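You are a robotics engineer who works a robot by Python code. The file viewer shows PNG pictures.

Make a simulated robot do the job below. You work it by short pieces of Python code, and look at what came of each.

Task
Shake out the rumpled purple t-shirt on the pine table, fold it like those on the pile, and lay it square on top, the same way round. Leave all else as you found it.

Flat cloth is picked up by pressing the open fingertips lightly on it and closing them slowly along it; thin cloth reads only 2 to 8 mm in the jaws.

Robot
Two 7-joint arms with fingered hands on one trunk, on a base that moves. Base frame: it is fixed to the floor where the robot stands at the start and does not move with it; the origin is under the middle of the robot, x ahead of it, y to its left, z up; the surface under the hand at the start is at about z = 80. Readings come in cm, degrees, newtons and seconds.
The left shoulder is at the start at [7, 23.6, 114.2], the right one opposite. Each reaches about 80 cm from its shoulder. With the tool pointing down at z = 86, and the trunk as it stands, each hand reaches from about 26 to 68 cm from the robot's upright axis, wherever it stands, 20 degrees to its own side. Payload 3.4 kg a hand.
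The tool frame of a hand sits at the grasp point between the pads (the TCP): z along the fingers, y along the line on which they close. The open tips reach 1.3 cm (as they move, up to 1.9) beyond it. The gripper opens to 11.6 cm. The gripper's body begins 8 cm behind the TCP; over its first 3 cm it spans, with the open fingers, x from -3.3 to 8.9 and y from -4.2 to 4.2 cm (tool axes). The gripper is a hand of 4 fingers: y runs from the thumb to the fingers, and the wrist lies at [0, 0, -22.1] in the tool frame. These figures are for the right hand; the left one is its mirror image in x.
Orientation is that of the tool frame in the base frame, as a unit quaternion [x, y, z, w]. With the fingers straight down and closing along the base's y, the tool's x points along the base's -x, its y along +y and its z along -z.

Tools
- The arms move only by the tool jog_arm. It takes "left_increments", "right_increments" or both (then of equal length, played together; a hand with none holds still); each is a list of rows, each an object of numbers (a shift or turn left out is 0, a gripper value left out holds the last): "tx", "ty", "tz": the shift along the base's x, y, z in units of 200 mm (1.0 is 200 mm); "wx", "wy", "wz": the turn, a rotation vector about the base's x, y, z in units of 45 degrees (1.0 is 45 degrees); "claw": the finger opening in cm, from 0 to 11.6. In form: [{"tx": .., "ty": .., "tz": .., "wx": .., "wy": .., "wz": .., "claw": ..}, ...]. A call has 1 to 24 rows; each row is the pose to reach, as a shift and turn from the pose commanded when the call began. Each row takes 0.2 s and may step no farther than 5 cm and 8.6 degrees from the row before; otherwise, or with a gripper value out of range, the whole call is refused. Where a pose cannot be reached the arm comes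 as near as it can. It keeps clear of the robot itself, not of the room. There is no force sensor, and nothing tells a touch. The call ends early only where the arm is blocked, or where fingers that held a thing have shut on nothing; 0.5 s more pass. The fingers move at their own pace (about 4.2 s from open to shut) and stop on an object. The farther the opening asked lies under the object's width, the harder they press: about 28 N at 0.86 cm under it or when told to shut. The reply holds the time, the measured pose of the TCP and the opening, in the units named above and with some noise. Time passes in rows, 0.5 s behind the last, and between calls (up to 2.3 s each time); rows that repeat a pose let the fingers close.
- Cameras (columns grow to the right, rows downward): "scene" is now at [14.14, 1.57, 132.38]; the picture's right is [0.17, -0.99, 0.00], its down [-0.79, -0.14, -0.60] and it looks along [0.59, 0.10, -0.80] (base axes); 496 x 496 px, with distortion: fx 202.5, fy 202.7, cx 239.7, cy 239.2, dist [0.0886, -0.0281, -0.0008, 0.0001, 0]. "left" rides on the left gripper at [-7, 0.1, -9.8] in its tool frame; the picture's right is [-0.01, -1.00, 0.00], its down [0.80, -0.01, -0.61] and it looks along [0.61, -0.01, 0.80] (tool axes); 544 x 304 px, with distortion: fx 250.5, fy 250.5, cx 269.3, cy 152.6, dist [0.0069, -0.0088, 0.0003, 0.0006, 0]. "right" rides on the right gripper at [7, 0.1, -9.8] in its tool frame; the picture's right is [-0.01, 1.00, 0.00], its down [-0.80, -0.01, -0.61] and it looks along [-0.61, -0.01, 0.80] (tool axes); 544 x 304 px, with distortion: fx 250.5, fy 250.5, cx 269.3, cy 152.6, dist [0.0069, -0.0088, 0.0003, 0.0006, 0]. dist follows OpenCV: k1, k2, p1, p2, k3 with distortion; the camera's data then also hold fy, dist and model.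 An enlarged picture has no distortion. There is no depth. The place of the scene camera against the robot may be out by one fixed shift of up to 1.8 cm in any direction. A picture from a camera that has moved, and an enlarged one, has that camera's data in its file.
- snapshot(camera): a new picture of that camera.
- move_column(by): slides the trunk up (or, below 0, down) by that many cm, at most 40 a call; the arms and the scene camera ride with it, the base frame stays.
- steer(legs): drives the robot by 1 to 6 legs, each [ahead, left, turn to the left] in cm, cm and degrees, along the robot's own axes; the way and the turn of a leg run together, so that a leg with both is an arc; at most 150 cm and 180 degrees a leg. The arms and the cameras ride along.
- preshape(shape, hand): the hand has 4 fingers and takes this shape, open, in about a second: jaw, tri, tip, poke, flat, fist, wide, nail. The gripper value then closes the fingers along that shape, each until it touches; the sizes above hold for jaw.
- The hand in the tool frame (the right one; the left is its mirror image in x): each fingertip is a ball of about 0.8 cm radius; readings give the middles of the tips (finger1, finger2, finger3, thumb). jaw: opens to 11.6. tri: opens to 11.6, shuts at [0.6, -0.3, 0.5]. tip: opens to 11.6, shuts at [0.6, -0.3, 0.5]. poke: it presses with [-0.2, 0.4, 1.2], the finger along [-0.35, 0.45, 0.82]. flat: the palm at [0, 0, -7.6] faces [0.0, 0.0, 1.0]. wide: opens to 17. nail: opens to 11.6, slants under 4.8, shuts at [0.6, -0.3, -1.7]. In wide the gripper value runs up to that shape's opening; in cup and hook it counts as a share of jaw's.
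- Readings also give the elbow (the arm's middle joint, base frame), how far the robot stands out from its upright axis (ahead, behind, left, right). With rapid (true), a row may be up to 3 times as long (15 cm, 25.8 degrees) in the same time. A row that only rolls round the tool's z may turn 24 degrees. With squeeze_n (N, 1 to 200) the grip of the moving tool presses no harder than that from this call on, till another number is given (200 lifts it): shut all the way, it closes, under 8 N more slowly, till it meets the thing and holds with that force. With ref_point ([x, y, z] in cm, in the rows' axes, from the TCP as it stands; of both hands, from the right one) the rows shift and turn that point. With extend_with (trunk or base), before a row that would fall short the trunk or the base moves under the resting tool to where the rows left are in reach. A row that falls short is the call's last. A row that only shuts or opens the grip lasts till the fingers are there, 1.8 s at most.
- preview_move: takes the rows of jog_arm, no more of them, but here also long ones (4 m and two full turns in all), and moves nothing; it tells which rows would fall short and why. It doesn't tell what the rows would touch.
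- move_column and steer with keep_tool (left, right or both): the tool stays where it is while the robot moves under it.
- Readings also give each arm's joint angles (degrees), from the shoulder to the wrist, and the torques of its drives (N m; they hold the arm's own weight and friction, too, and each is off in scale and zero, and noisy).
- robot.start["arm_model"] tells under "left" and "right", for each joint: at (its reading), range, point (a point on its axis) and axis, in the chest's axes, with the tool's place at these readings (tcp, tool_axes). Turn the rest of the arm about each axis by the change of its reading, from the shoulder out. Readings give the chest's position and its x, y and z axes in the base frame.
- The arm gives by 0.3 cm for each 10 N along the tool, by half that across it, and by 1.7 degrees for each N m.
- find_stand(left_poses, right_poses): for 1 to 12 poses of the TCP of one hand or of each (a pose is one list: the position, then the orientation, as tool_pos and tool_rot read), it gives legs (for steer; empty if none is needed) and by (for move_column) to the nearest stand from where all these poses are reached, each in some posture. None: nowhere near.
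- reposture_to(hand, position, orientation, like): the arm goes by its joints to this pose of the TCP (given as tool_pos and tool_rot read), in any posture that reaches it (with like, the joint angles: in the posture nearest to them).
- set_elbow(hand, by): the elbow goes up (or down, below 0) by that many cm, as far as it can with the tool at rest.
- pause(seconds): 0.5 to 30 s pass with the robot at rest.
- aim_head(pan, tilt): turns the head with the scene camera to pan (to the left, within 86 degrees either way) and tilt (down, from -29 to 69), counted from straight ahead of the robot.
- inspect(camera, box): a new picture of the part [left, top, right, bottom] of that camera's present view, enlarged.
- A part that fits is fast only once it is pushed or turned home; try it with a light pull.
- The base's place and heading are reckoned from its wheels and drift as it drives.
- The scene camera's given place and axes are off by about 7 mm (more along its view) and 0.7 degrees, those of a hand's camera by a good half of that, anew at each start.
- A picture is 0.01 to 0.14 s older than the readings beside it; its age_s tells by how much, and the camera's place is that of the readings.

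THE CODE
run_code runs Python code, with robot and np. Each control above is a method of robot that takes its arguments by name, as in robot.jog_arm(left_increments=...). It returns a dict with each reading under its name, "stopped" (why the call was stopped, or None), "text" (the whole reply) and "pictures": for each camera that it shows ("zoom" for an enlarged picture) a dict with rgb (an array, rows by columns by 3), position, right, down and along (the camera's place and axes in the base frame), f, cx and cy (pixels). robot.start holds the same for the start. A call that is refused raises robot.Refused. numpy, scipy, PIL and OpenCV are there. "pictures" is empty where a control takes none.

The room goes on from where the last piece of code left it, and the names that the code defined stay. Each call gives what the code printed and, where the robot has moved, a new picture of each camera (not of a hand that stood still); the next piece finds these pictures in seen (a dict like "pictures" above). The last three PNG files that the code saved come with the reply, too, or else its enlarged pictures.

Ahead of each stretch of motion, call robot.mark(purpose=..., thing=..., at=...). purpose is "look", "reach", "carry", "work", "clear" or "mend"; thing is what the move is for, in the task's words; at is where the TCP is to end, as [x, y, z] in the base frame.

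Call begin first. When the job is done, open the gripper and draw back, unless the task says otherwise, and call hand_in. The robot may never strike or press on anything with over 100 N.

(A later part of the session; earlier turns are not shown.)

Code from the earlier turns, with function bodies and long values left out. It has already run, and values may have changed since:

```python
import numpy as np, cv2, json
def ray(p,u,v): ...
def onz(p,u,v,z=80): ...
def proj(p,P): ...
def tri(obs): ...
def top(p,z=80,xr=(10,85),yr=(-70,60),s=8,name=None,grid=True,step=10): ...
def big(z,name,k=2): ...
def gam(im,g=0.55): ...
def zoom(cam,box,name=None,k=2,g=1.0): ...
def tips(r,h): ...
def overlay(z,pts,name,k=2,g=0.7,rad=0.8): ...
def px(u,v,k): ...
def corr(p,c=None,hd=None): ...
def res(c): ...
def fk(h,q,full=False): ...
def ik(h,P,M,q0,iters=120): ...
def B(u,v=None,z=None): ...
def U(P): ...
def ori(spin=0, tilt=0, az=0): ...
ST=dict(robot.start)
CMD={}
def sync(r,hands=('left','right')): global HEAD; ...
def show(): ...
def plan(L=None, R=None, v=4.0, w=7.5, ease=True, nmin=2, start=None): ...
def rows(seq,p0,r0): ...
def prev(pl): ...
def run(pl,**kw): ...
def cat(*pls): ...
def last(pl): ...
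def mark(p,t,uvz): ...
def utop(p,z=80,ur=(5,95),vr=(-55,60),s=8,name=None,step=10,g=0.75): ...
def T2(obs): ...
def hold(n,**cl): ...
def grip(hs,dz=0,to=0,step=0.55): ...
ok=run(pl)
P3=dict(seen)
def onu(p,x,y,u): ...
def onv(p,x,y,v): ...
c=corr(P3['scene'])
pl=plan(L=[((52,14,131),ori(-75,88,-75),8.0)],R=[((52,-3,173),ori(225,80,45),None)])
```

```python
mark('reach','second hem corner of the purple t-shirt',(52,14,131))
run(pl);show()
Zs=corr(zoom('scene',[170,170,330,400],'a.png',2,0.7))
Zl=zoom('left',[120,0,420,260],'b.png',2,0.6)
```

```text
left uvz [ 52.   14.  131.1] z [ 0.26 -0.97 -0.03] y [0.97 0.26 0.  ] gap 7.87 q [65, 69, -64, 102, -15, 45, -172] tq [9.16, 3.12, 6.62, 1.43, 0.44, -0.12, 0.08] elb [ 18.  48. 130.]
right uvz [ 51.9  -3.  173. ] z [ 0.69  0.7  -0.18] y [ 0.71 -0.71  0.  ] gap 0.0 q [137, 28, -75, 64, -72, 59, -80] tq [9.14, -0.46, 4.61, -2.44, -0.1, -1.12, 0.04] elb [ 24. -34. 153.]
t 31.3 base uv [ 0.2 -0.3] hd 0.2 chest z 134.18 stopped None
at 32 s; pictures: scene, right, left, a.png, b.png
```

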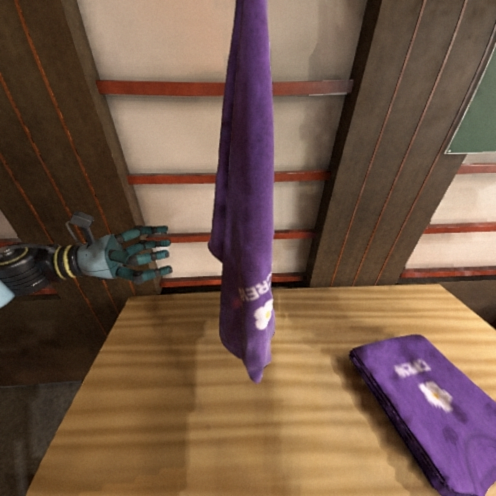

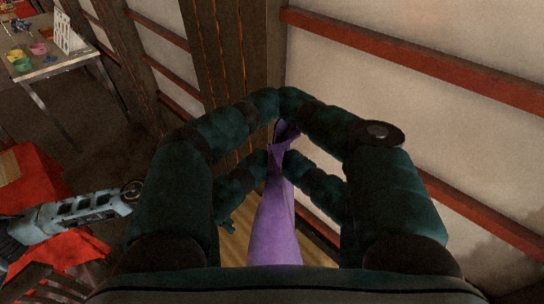

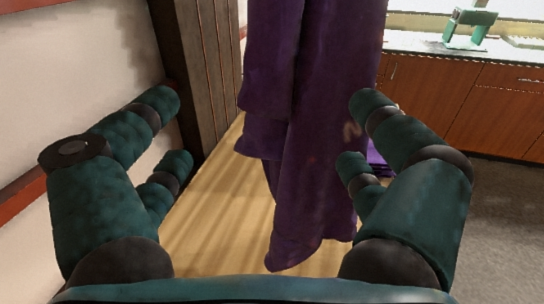

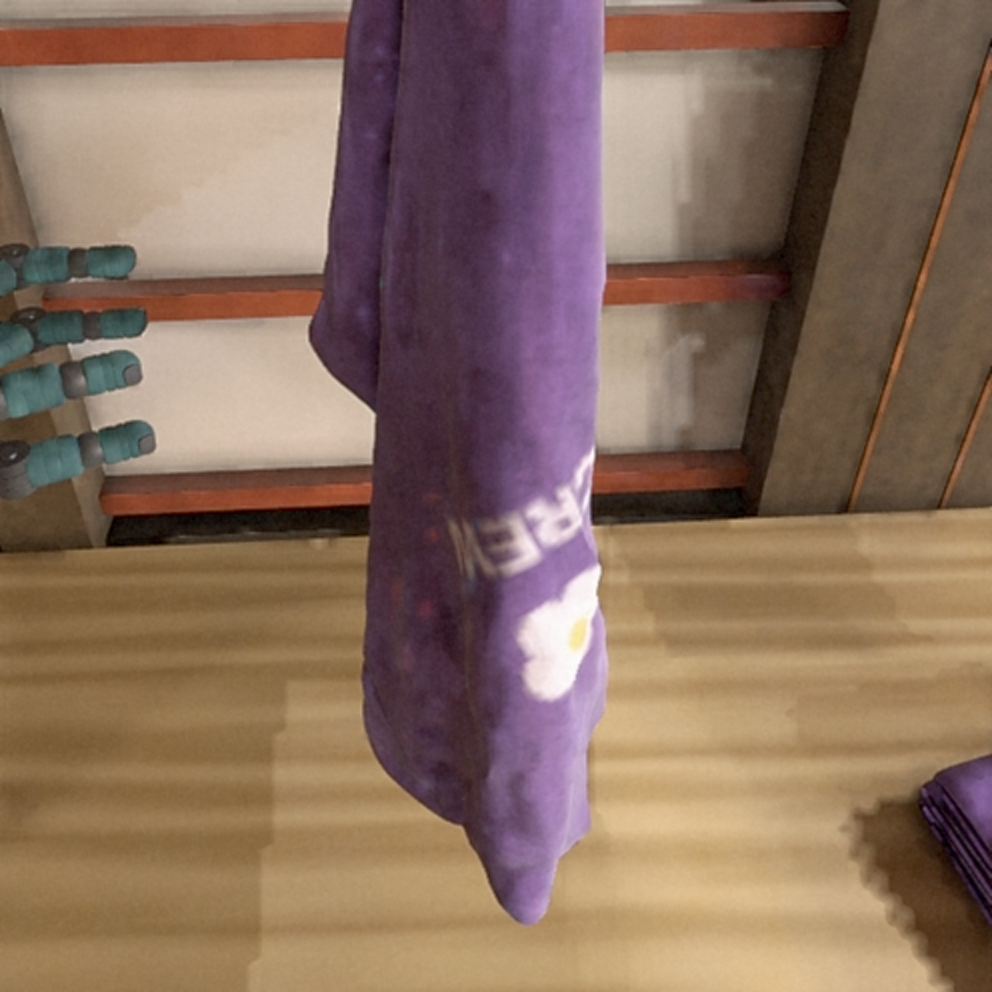

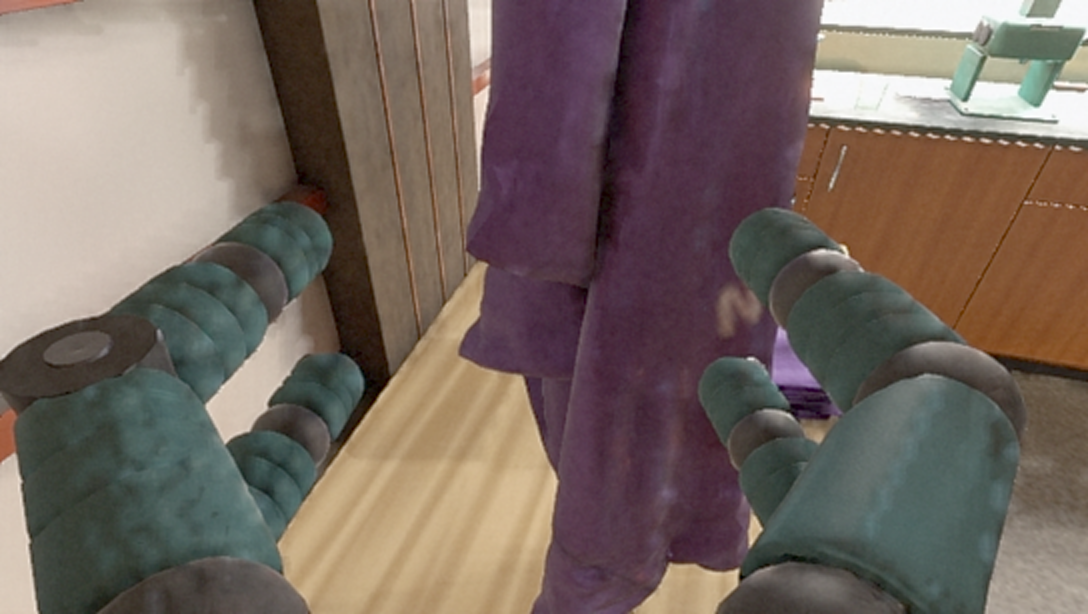

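```python
Zl=zoom('left',[215,30,325,150],None)
Zs=corr(zoom('scene',[185,205,270,290],None))
def epi(pa,xy,pb,ds=np.arange(10,45,2.0)):
    o,r=ray(pa,*xy);return [o+r*d for d in ds]
L0=seen['left']
pts=epi(L0,(238,106),Zs,np.arange(18,36,2.0))
for i,p in enumerate(pts):print(i,U(p).round(1))
overlay(Zs,pts,'a.png',2,0.55,0.1)
pts2=epi(Zs,px(268,530,2),Zl,np.arange(40,56,2.0))
for i,p in enumerate(pts2):print(i,U(p).round(1))
overlay(Zl,pts2,'b.png',2,0.5,0.1)
```

```text
0 [ 55.7   8.8 129.7]
1 [ 56.4   7.2 128.7]
2 [ 57.1   5.6 127.8]
3 [ 57.7   3.9 126.8]
4 [ 58.4   2.3 125.9]
5 [ 59.1   0.7 124.9]
6 [ 59.8  -0.9 124. ]
7 [ 60.4  -2.6 123. ]
8 [ 61.1  -4.2 122.1]
0 [ 49.    4.6 132. ]
1 [ 50.7   4.8 130.9]
2 [ 52.3   5.  129.7]
3 [ 53.9   5.2 128.6]
4 [ 55.5   5.4 127.5]
5 [ 57.2   5.6 126.3]
6 [ 58.8   5.8 125.2]
7 [ 60.4   6.1 124. ]
at 32 s; pictures: a.png, b.png
```

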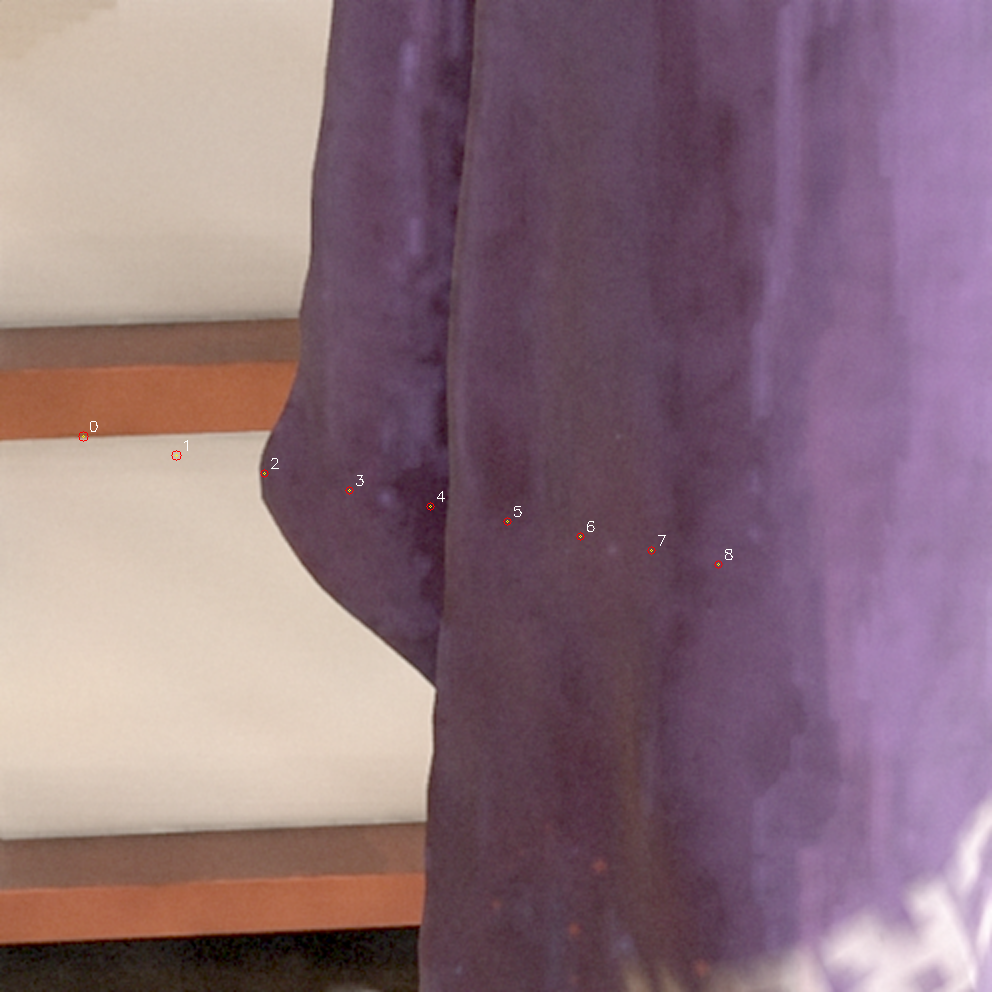

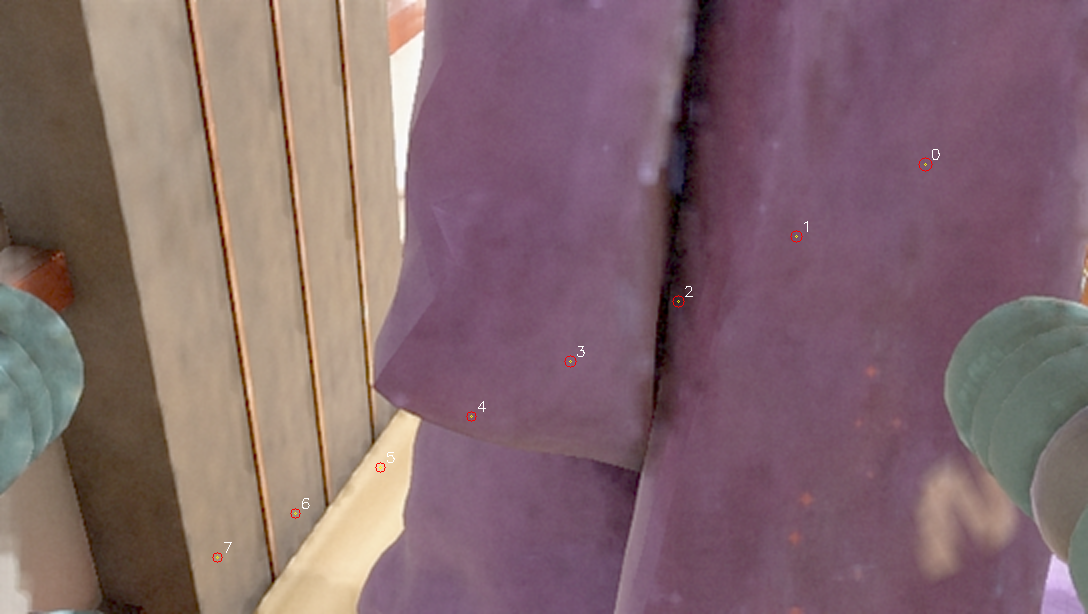

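```python
pl=plan(L=[((45,17,130),ori(-75,88,-75),7.0)],R=[((44,-3,172),ori(272,85,92),None)],v=2.0,w=5)
prev(pl)
```

```text
12 rows; every row is in reach
left fingertips at the last pose, as now bent (base frame): [[45.7, 26.2, 132.0], [45.6, 26.3, 128.2], [37.0, 22.2, 128.2], [37.0, 22.1, 132.0]]
right fingertips at the last pose, as now bent (base frame): [[44.2, 5.6, 173.9], [44.6, 5.1, 170.1], [43.0, 4.9, 170.1], [43.3, 5.4, 173.9]]
at 32 s; pictures: scene
```

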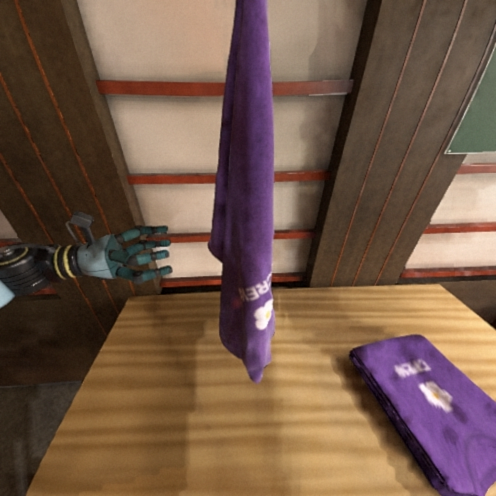

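```python
mark('reach','second hem corner of the purple t-shirt',(45,17,130))
run(pl);show()
Zs=corr(zoom('scene',[150,205,300,355],'a.png',2,0.6))
Zl=zoom('left',[190,10,350,170],'b.png',2,0.5)
```

```text
left uvz [ 44.8  16.9 130.1] z [ 0.25 -0.97 -0.03] y [ 0.97  0.25 -0.  ] gap 6.89 q [16, 80, -17, 117, -15, 46, -174] tq [6.21, 8.69, 6.09, 1.95, 0.55, -0.22, 0.04] elb [ 11.  50. 129.]
right uvz [ 44.  -3. 172.] z [-0.04  1.   -0.09] y [ 1.    0.04 -0.  ] gap 0.0 q [120, 23, -50, 51, -39, 78, -118] tq [11.46, -0.65, 3.95, 0.15, 0.64, -0.93, 0.06] elb [ 29. -32. 149.]
t 35.7 base uv [ 0.2 -0.3] hd 0.2 chest z 134.16 stopped None
at 37 s; pictures: scene, right, left, a.png, b.png
```

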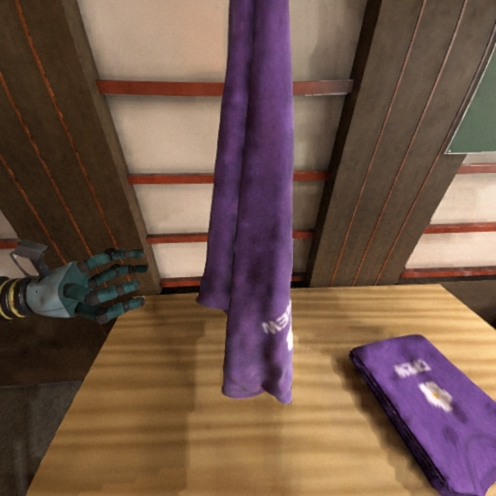

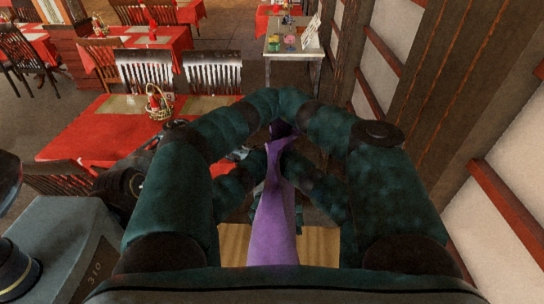

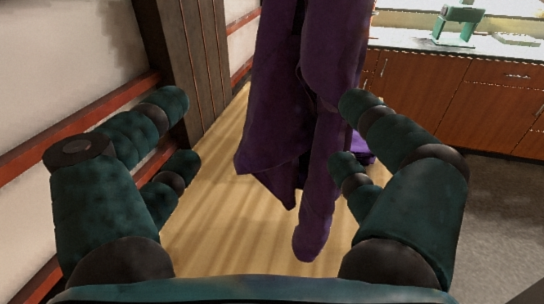

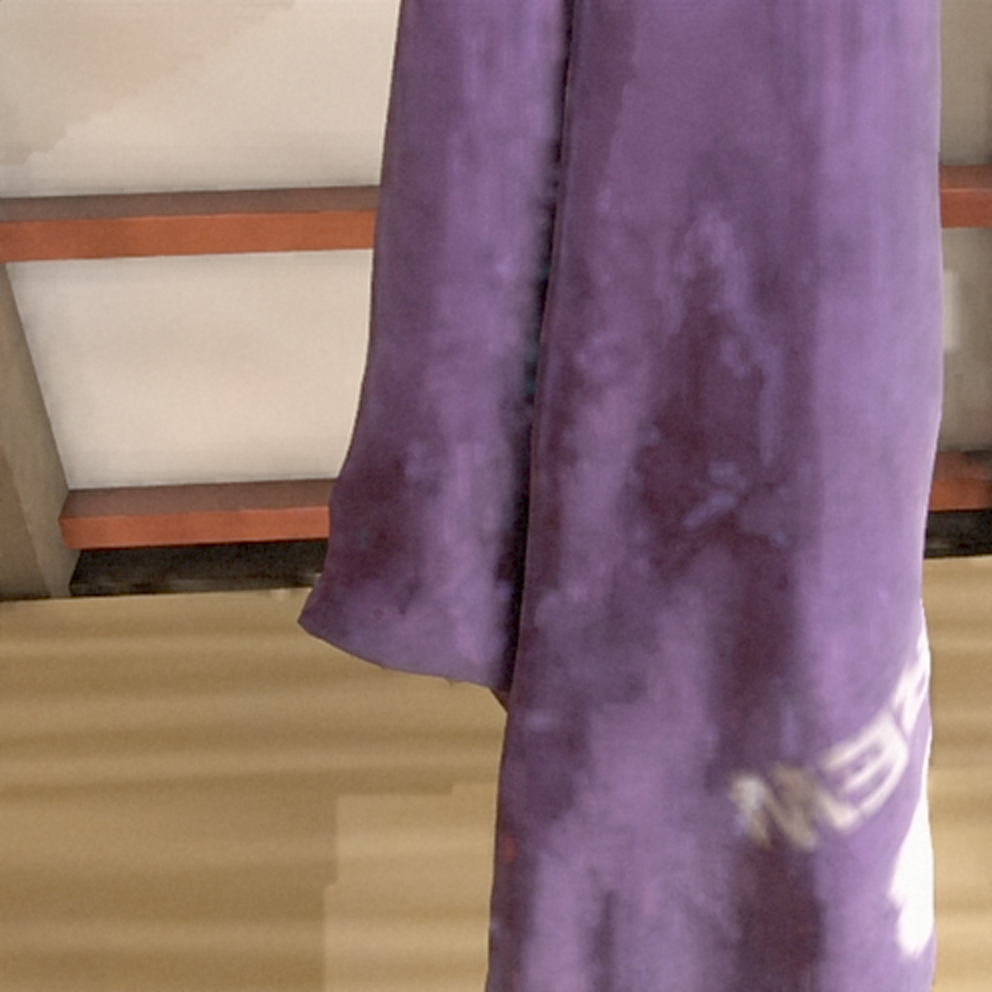

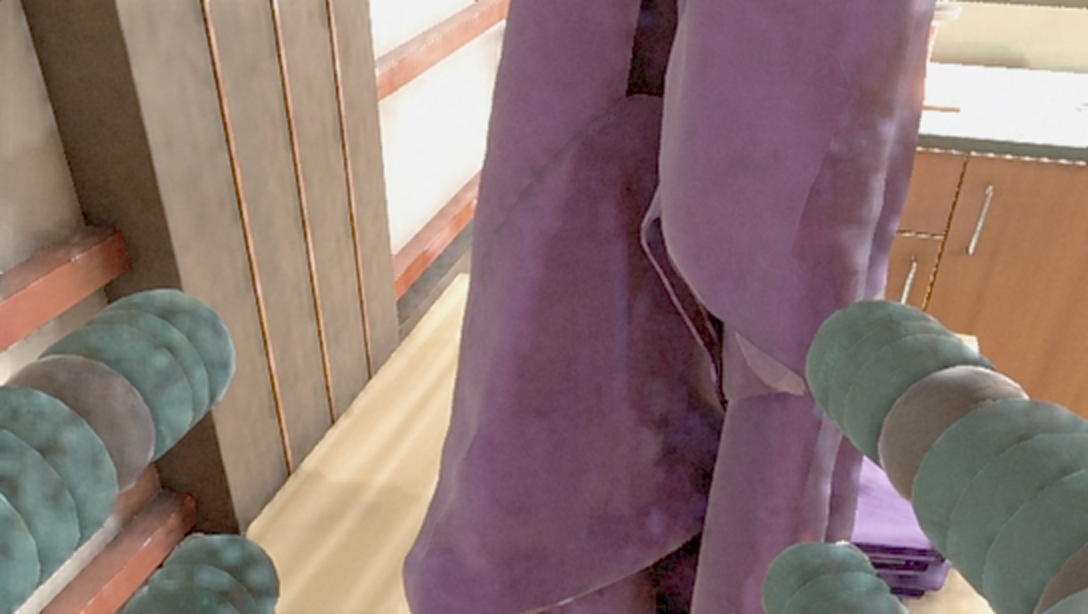

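```python
Zl2=zoom('left',[275,50,365,130],'a.png',2,0.45)
Zl3=zoom('left',[250,0,380,70],'b.png',2,0.45)
Zl4=zoom('left',[200,60,400,280],'c.png',2,0.45)
print(T2([(Zs,*px(299,621,2)),(Zl,*px(825,400,2))]))
L0=seen['left']
for p in epi(Zl,px(655,215,2),Zs,np.arange(18,34,2.0)):print(U(p).round(1),((proj(Zs,p)+.5)*2).round())
```

```text
(array([ 41.43,   6.76, 126.85]), [0.43, 0.43])
[ 44.8   9.5 131.2] [184. 429.]
[ 45.1   7.7 130.5] [259. 440.]
[ 45.4   5.8 129.8] [332. 449.]
[ 45.6   3.9 129.2] [403. 459.]
[ 45.9   2.1 128.5] [471. 468.]
[ 46.1   0.2 127.8] [536. 477.]
[ 46.4  -1.6 127.1] [600. 485.]
[ 46.7  -3.5 126.4] [661. 493.]
at 37 s; pictures: a.png, b.png, c.png
```

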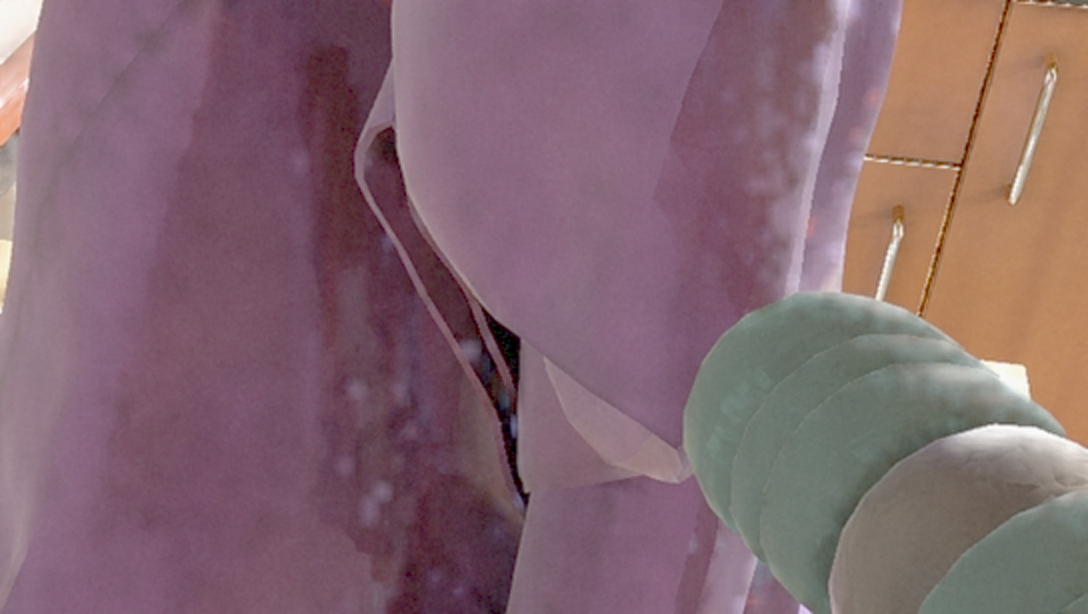

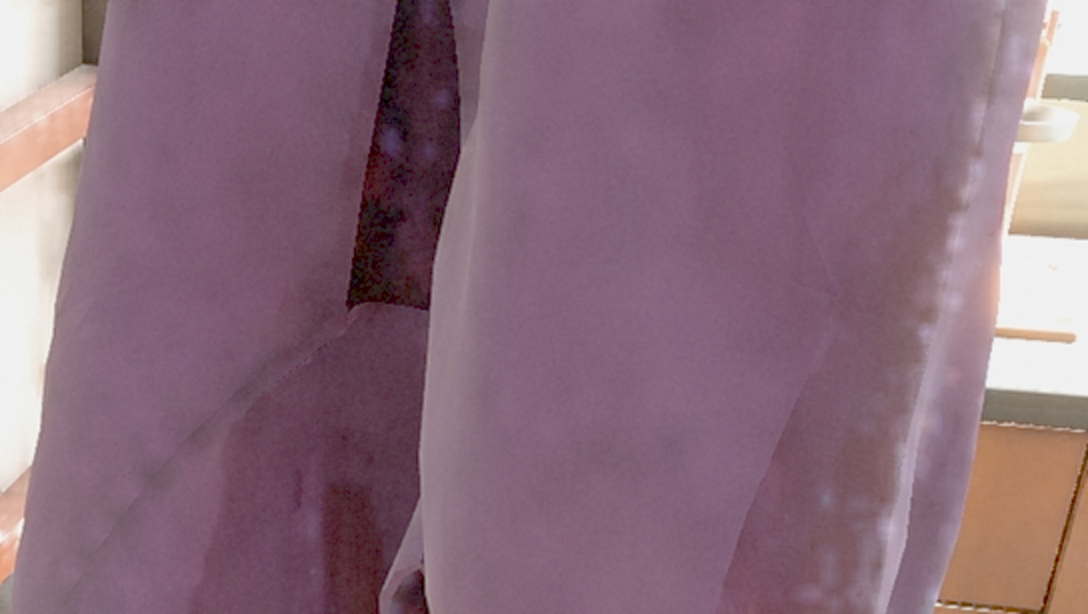

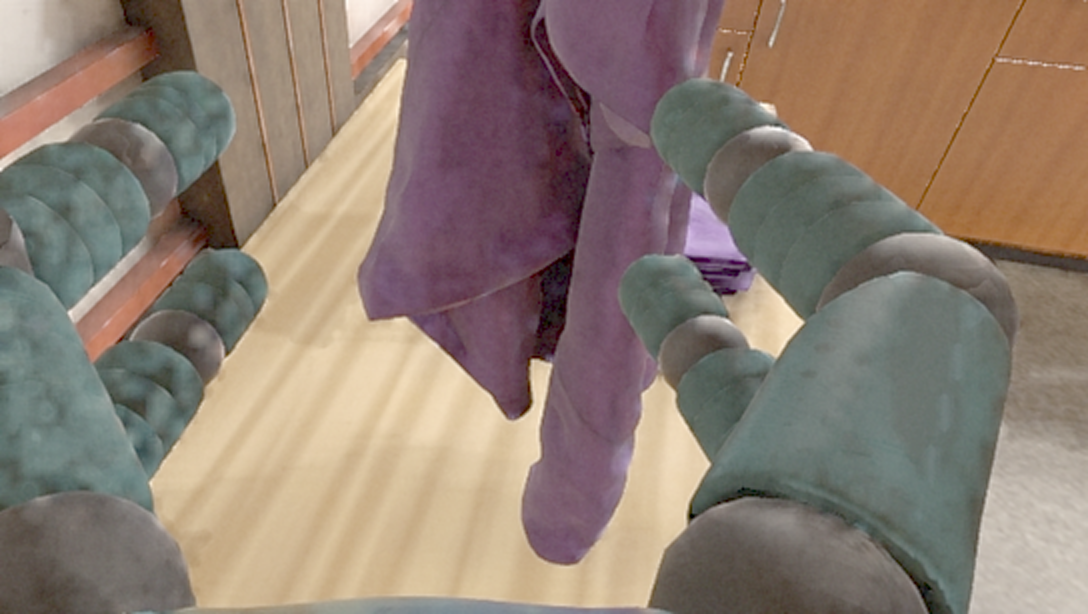

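```python
Zs2=corr(zoom('scene',[200,330,310,420],None))
print('low',T2([(Zl4,*px(565,563,2)),(corr(seen['scene']),240,398)]))
pts=epi(Zl4,px(565,563,2),Zs2,np.arange(44,66,3.0))
for i,p in enumerate(pts):print(i,U(p).round(1))
pts2=epi(Zl4,px(517,418,2),Zs2,np.arange(44,66,3.0))
for i,p in enumerate(pts2):print(i+len(pts),U(p).round(1))
overlay(Zs2,pts+pts2,'a.png',2,0.55,0.1)
print('armpit',[U(p).round(1) for p in epi(Zl3,px(350,303,2),None,[26,30,34])])
pts=[]
for xy in [(682,455),(520,340),(410,200),(393,20)]:
    pts+=epi(Zl2,px(*xy,2),None,np.arange(20,30,2.0))
for i,p in enumerate(pts):print(i,U(p).round(1))
overlay(Zs,pts,'b.png',2,0.55,0.1)
```

```text
low (array([41.41, -0.82, 87.98]), [0.41, 0.41])
0 [41.4  5.3 98.7]
1 [41.3  3.9 96.1]
2 [41.3  2.4 93.4]
3 [41.2  1.  90.8]
4 [41.1 -0.4 88.1]
5 [41.  -1.9 85.5]
6 [41.  -3.3 82.9]
7 [40.9 -4.7 80.2]
8 [ 45.7  -0.8 102.8]
9 [ 45.9  -2.7 100.5]
10 [46.1 -4.5 98.1]
11 [46.3 -6.3 95.8]
12 [46.5 -8.2 93.4]
13 [ 46.8 -10.   91.1]
14 [ 47.  -11.9  88.7]
15 [ 47.2 -13.7  86.3]
armpit [array([ 46.9,   1.4, 131.1]), array([ 47.6,  -2.4, 130.1]), array([ 48.2,  -6.2, 129.2])]
0 [ 41.7   8.7 127.9]
1 [ 41.6   6.9 127. ]
2 [ 41.5   5.1 126. ]
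3 [ 41.5   3.4 125.1]
4 [ 41.4   1.6 124.1]
5 [ 43.4   8.3 128.7]
6 [ 43.5   6.5 127.9]
7 [ 43.6   4.7 127. ]
8 [ 43.7   2.9 126.1]
9 [ 43.8   1.1 125.3]
10 [ 44.7   7.9 129.9]
11 [ 44.9   6.  129.1]
12 [ 45.2   4.2 128.4]
13 [ 45.4   2.3 127.6]
14 [ 45.6   0.5 126.9]
15 [ 45.1   7.4 131.4]
16 [ 45.4   5.5 130.8]
17 [ 45.6   3.6 130.2]
18 [ 45.9   1.7 129.6]
19 [ 46.2  -0.2 129. ]
at 37 s; pictures: a.png, b.png
```

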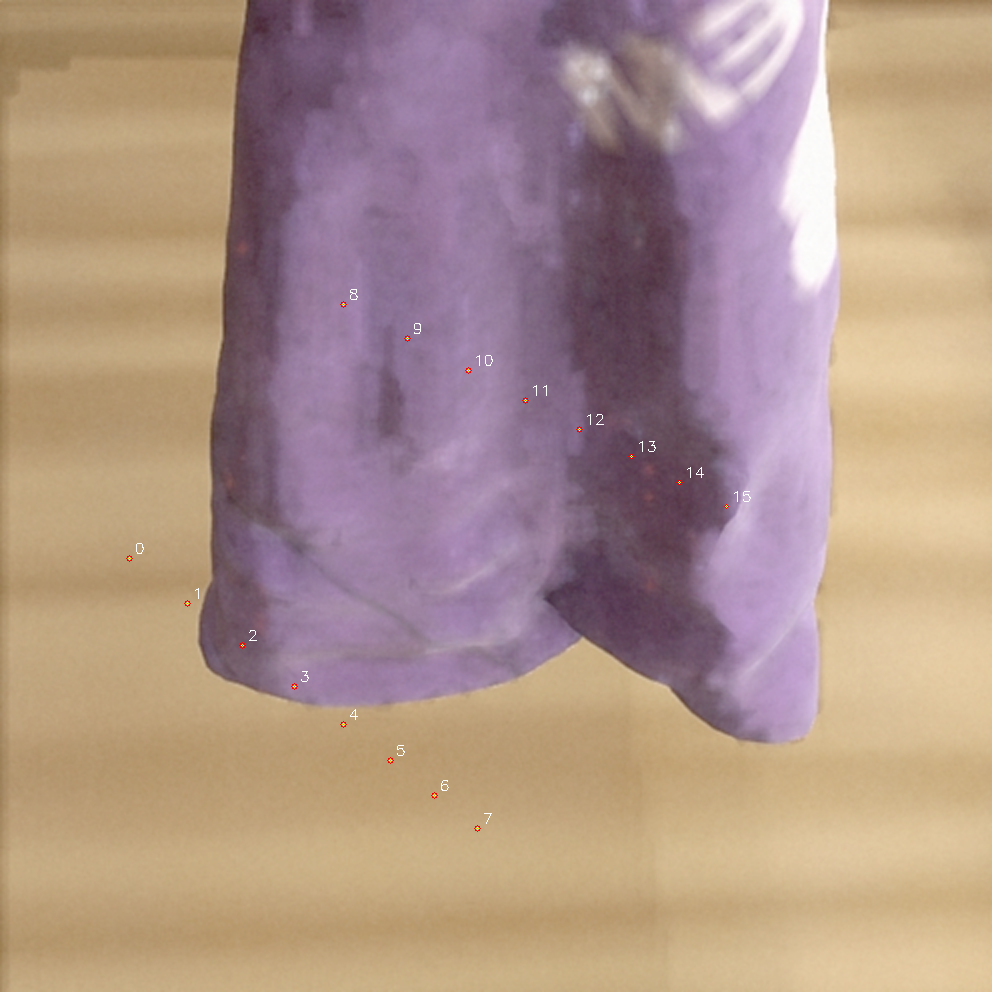

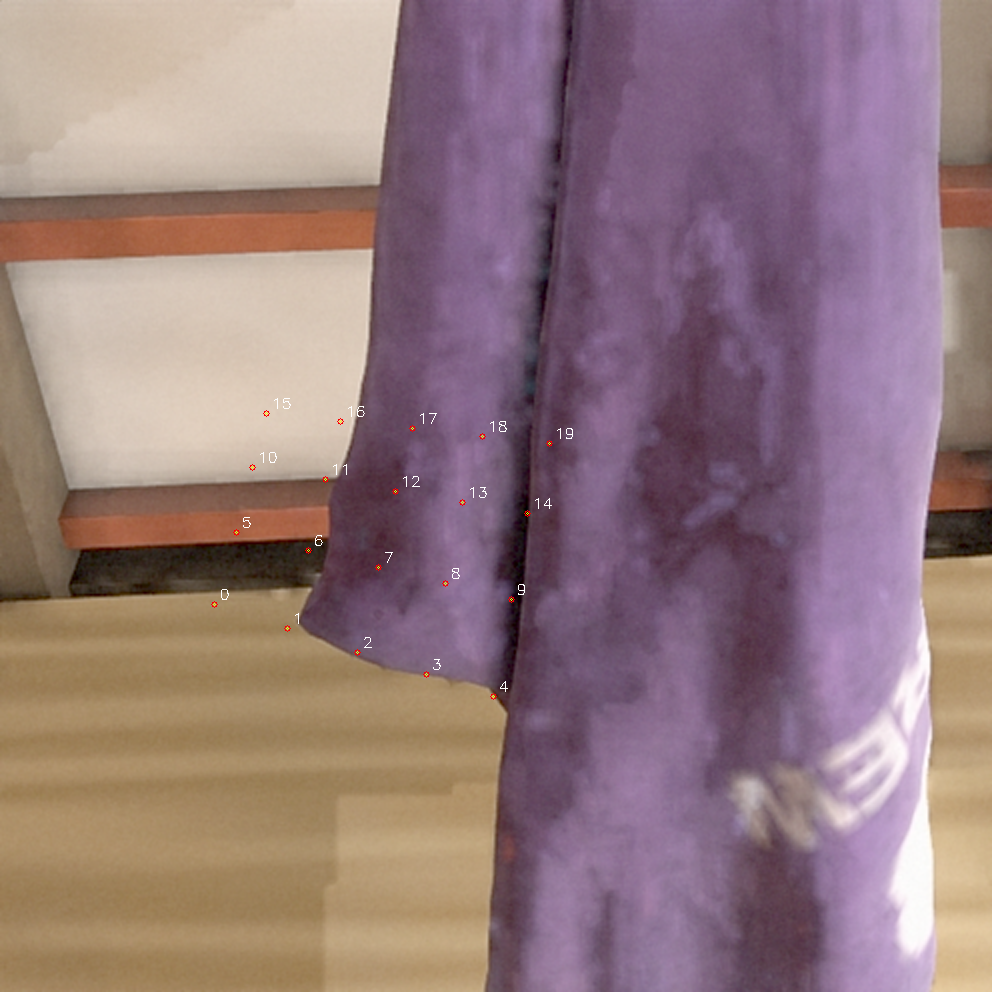

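```python
mark('work','shake out the purple t-shirt',(44,-3,172))
p,q,c=CMD['right']
seq=[(p+B(d),q,c) for d in [(0,0,-5),(0,-3,-12),(0,0,1),(0,-3,-12),(0,0,1),(0,-3,-12),(0,0,1),(0,-3,-12),(0,0,0),(0,0,0),(0,0,0)]]
run({'right':seq},rapid=True);show()
r=robot.pause(seconds=1.5);sync(r,())
Zs=corr(zoom('scene',[140,205,340,420],'a.png',2,0.6))
Zl=zoom('left',[170,10,400,290],'b.png',2,0.5)
```

```text
left uvz [ 44.8  16.8 130.1] z [ 0.25 -0.97 -0.03] y [ 0.97  0.25 -0.  ] gap 6.89 q [16, 80, -17, 117, -15, 46, -174] tq [6.29, 8.86, 6.14, 1.9, 0.54, -0.2, 0.04] elb [ 11.  50. 130.]
right uvz [ 44.   -3.1 172. ] z [-0.04  1.   -0.08] y [ 1.    0.04 -0.  ] gap 0.0 q [120, 23, -49, 51, -40, 78, -118] tq [10.92, -0.51, 3.86, 0.17, 0.58, -1.05, 0.1] elb [ 29. -32. 149.]
t 40.7 base uv [ 0.2 -0.3] hd 0.2 chest z 134.19 stopped None
at 43 s; pictures: scene, a.png, b.png
```

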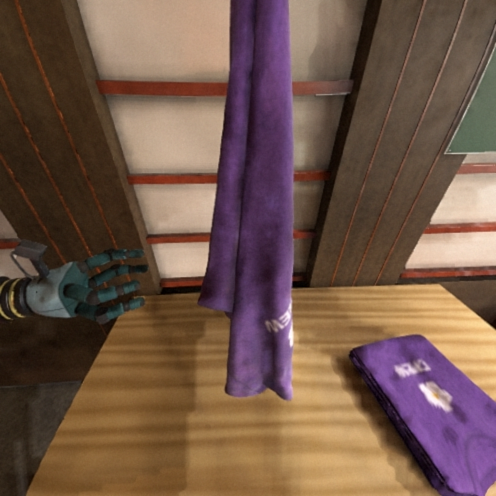

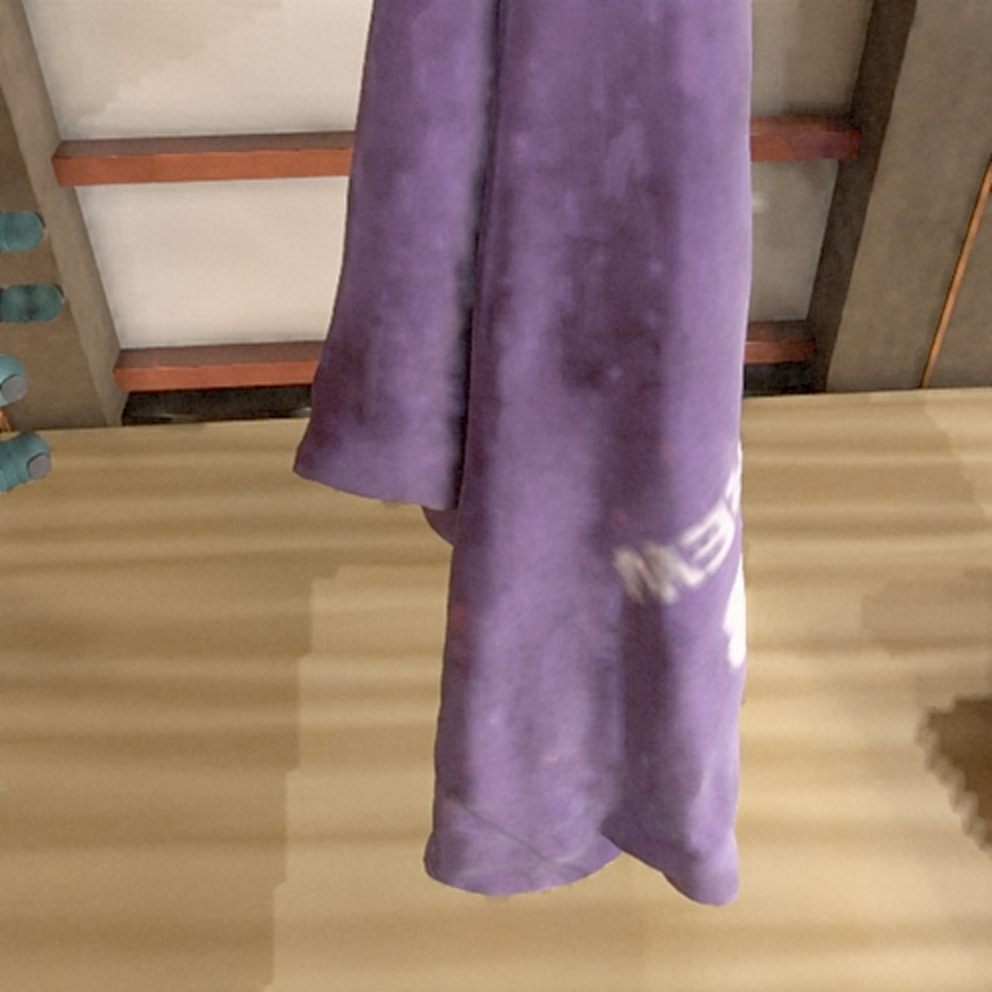

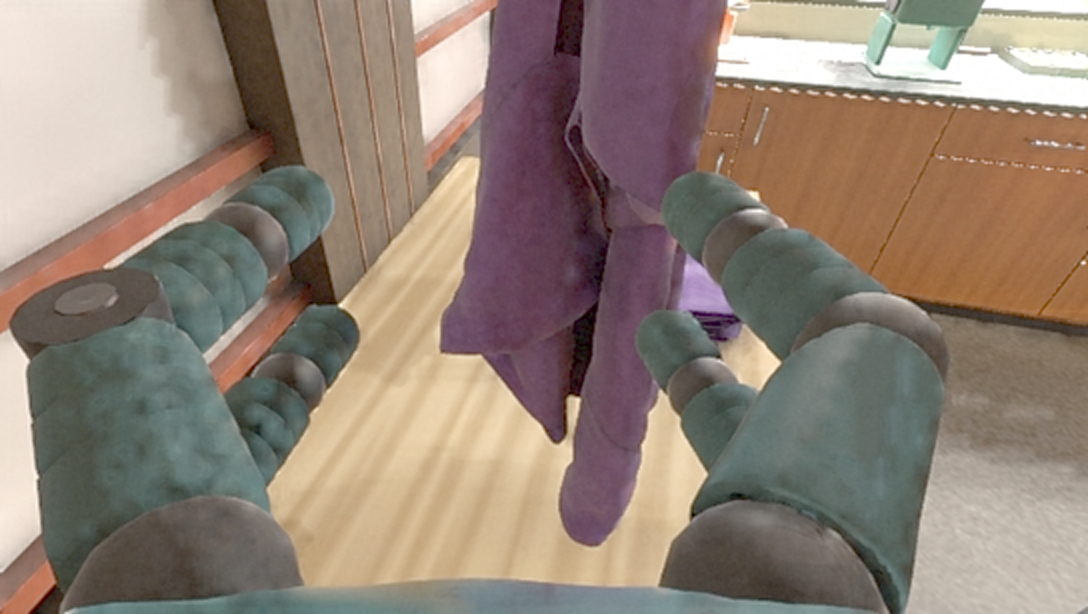

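```python
print(T2([(Zs,*px(294,468,2)),(Zl,*px(665,218,2))]))
pl=plan(L=[((43.0,9,132.6),ori(-78,88,-78),6.0),((43.9,4.3,132.7),None,6.0)],v=2.5)
prev(pl)
mark('reach','second hem corner of the purple t-shirt',(43.9,4.3,132.7))
run(pl);show()
Zs=corr(zoom('scene',[140,205,300,365],'a.png',2,0.6))
Zl=zoom('left',[170,10,400,290],'b.png',2,0.5)
```

```text
(array([ 41.3 ,   6.25, 126.53]), [0.18, 0.18])
8 rows; every row is in reach
left fingertips at the last pose, as now bent (base frame): [[46.6, 13.1, 134.7], [46.5, 13.2, 130.9], [38.5, 9.9, 130.9], [38.5, 9.8, 134.7]]
left uvz [ 43.8   4.2 132.8] z [ 0.21 -0.98 -0.03] y [ 0.98  0.21 -0.  ] gap 5.94 q [41, 60, -37, 125, -49, 34, -140] tq [7.74, 3.81, 5.52, 2.04, 0.22, -0.52, 0.04] elb [ 18.  47. 124.]
right uvz [ 44.1  -3.1 172. ] z [-0.04  1.   -0.08] y [ 1.    0.04 -0.  ] gap 0.0 q [120, 23, -49, 50, -40, 78, -118] tq [11.41, -0.76, 3.95, 0.28, 0.63, -1.03, 0.05] elb [ 29. -32. 149.]
t 45.6 base uv [ 0.2 -0.3] hd 0.2 chest z 134.13 stopped None
at 46 s; pictures: scene, left, a.png, b.png
```

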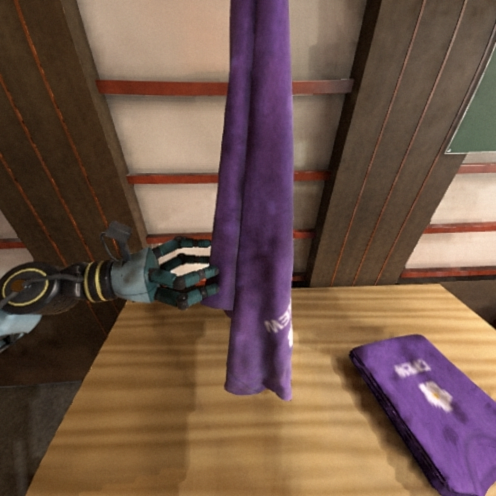

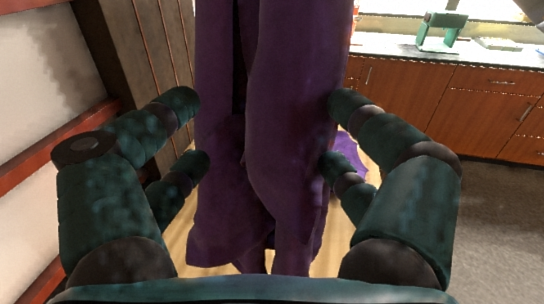

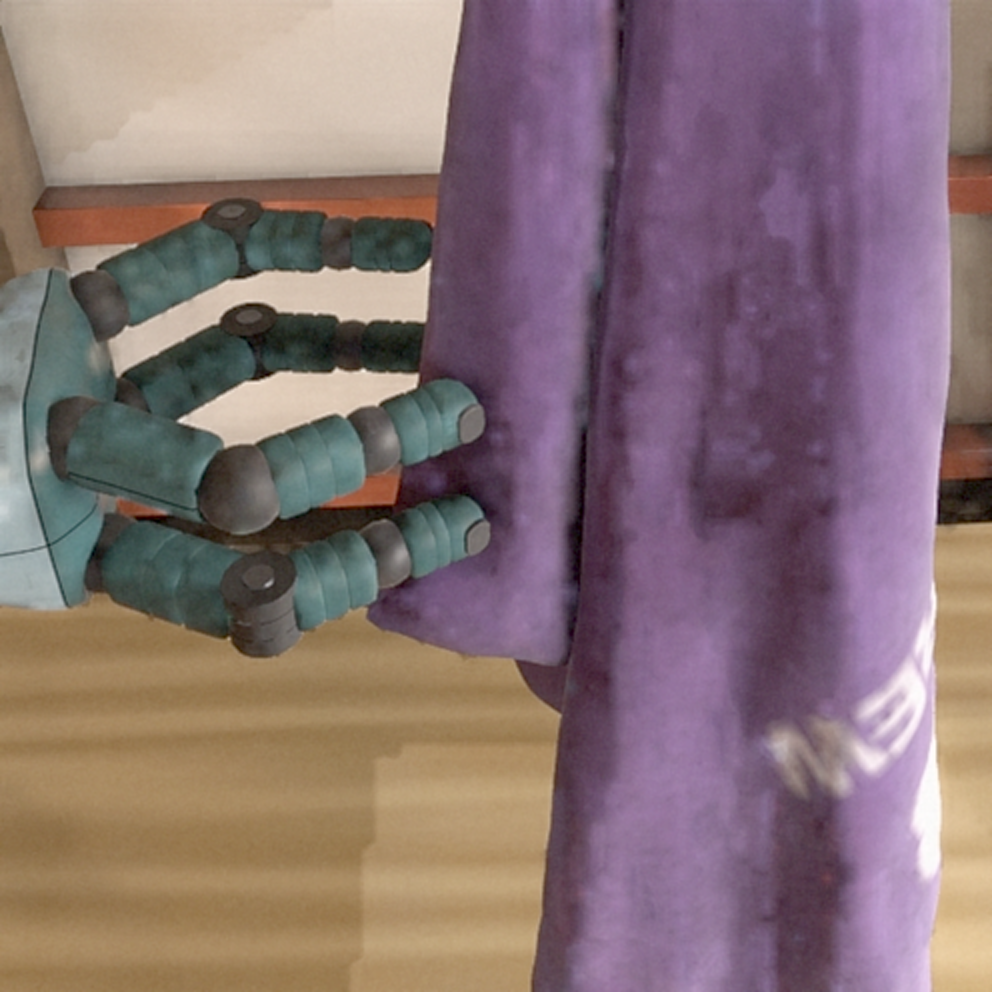

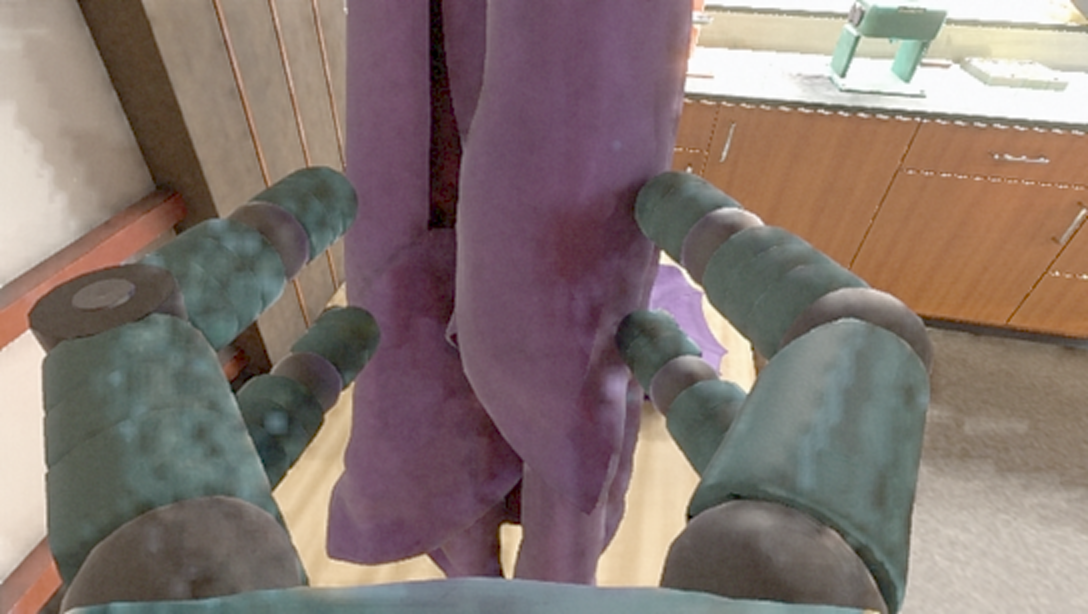

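```python
mark('reach','second hem corner of the purple t-shirt',(43.8,3.2,132.5))
p,q,c=CMD['left'];p2=B(43.8,3.2,132.5)
run({'left':[(p2,q,6.0),(p2,q,5.0),(p2,q,0),(p2,q,0),(p2,q,0)]});show();print(ST['left_fingertips'])
Zl=zoom('left',[170,10,400,290],'b.png',2,0.5)
pl=plan(L=[((48,14,140),ori(-65,75,-65),0),((56,20,160),ori(-35,75,-35),0)],R=[((49,-8,170),ori(250,85,70),0),((56,-15,162),ori(215,80,35),0)],v=3)
prev(pl)
```

```text
left uvz [ 43.6   3.1 132.6] z [ 0.21 -0.98 -0.03] y [ 0.98  0.21 -0.  ] gap 1.82 q [43, 59, -39, 125, -52, 32, -138] tq [8.07, 4.28, 5.4, 2.27, 0.17, -0.6, 0.08] elb [ 19.  46. 124.]
right uvz [ 44.   -3.1 172. ] z [-0.04  1.   -0.08] y [ 1.    0.04 -0.  ] gap 0.0 q [120, 23, -49, 51, -40, 78, -118] tq [11.44, -0.83, 3.98, 0.17, 0.64, -1.0, 0.06] elb [ 29. -32. 149.]
t 47.7 base uv [ 0.2 -0.3] hd 0.2 chest z 134.13 stopped None
[[-1.93, 0.47, -0.14], [1.92, 0.87, 0.1], [1.88, -0.88, 0.16], [-1.97, -1.13, 0.07]]
15 rows; every row is in reach
left fingertips at the last pose, as now bent (base frame): [[52.0, 29.8, 162.0], [51.4, 30.4, 158.2], [50.7, 28.8, 158.2], [51.6, 28.2, 161.9]]
right fingertips at the last pose, as now bent (base frame): [[58.8, -4.6, 163.8], [58.3, -5.4, 160.1], [57.3, -4.3, 160.1], [58.1, -4.0, 163.8]]
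at 48 s; pictures: scene, left, b.png
```

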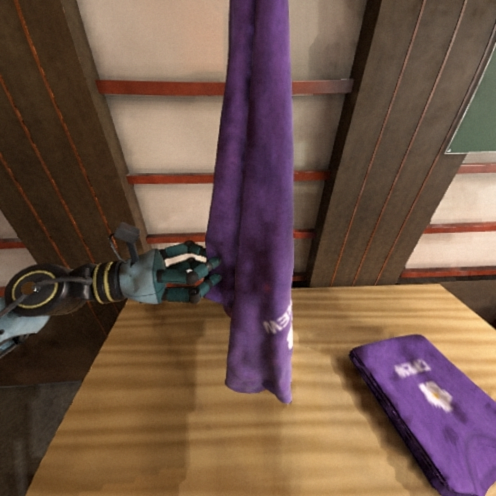

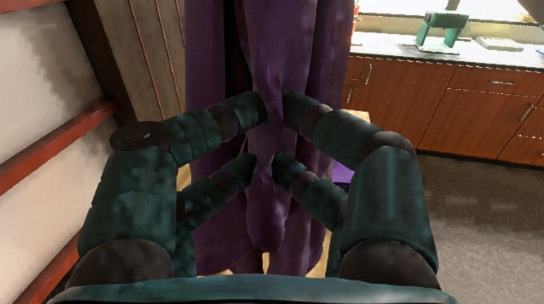

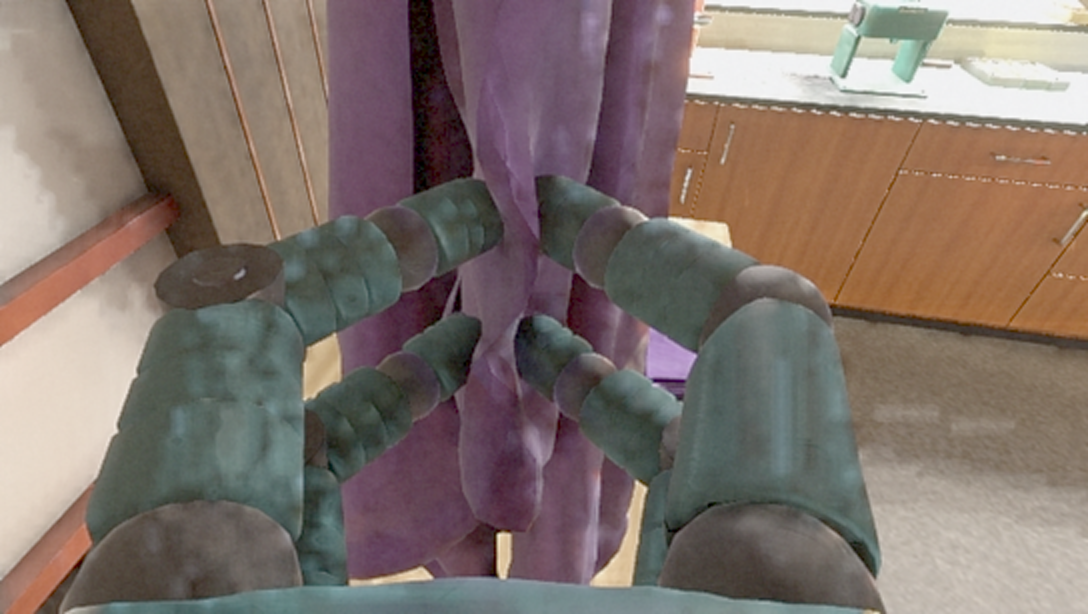

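```python
mark('work','shake out the purple t-shirt',(56,20,160))
run(pl);show();print(ST['left_fingertips'],ST['right_fingertips'])
```

```text
left uvz [ 55.9  19.9 160.1] z [ 0.79 -0.55 -0.26] y [ 0.57  0.82 -0.  ] gap 1.51 q [105, 50, -46, 88, -91, 71, -81] tq [10.39, -0.39, 4.38, -0.1, -0.58, -1.05, 0.14] elb [ 25.  43. 141.]
right uvz [ 56.  -15.1 162.1] z [ 0.8   0.57 -0.17] y [ 0.58 -0.82  0.  ] gap 0.0 q [124, 53, -74, 92, -83, 52, -74] tq [9.51, -2.13, 5.19, -2.02, -0.32, -0.76, 0.06] elb [ 22. -44. 145.]
t 52.1 base uv [ 0.2 -0.3] hd 0.2 chest z 134.04 stopped None
[[-1.88, 0.63, -0.05], [1.93, 0.84, 0.16], [1.89, -0.74, 0.02], [-1.8, -1.01, 0.2]] [[1.94, 0.5, 0.55], [-1.86, 0.78, 0.29], [-1.91, -0.78, 0.39], [1.87, -0.4, 0.52]]
at 52 s; pictures: scene, right, left
```

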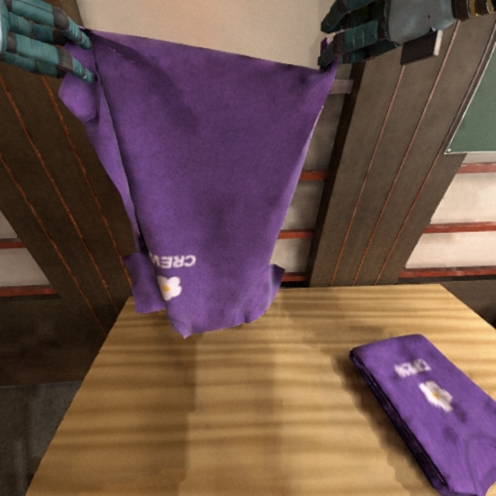

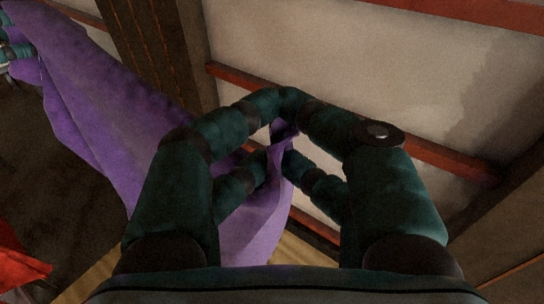

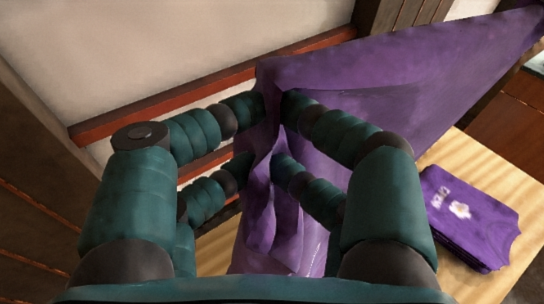

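```python
Zs=corr(zoom('scene',[40,10,200,170],'a.png',2,0.55))
Zs2=corr(zoom('scene',[100,170,300,370],'b.png',2,0.55))
Zr=zoom('right',[0,0,200,220],'c.png',2,0.5)
```

```text
at 56 s; pictures: a.png, b.png, c.png
```

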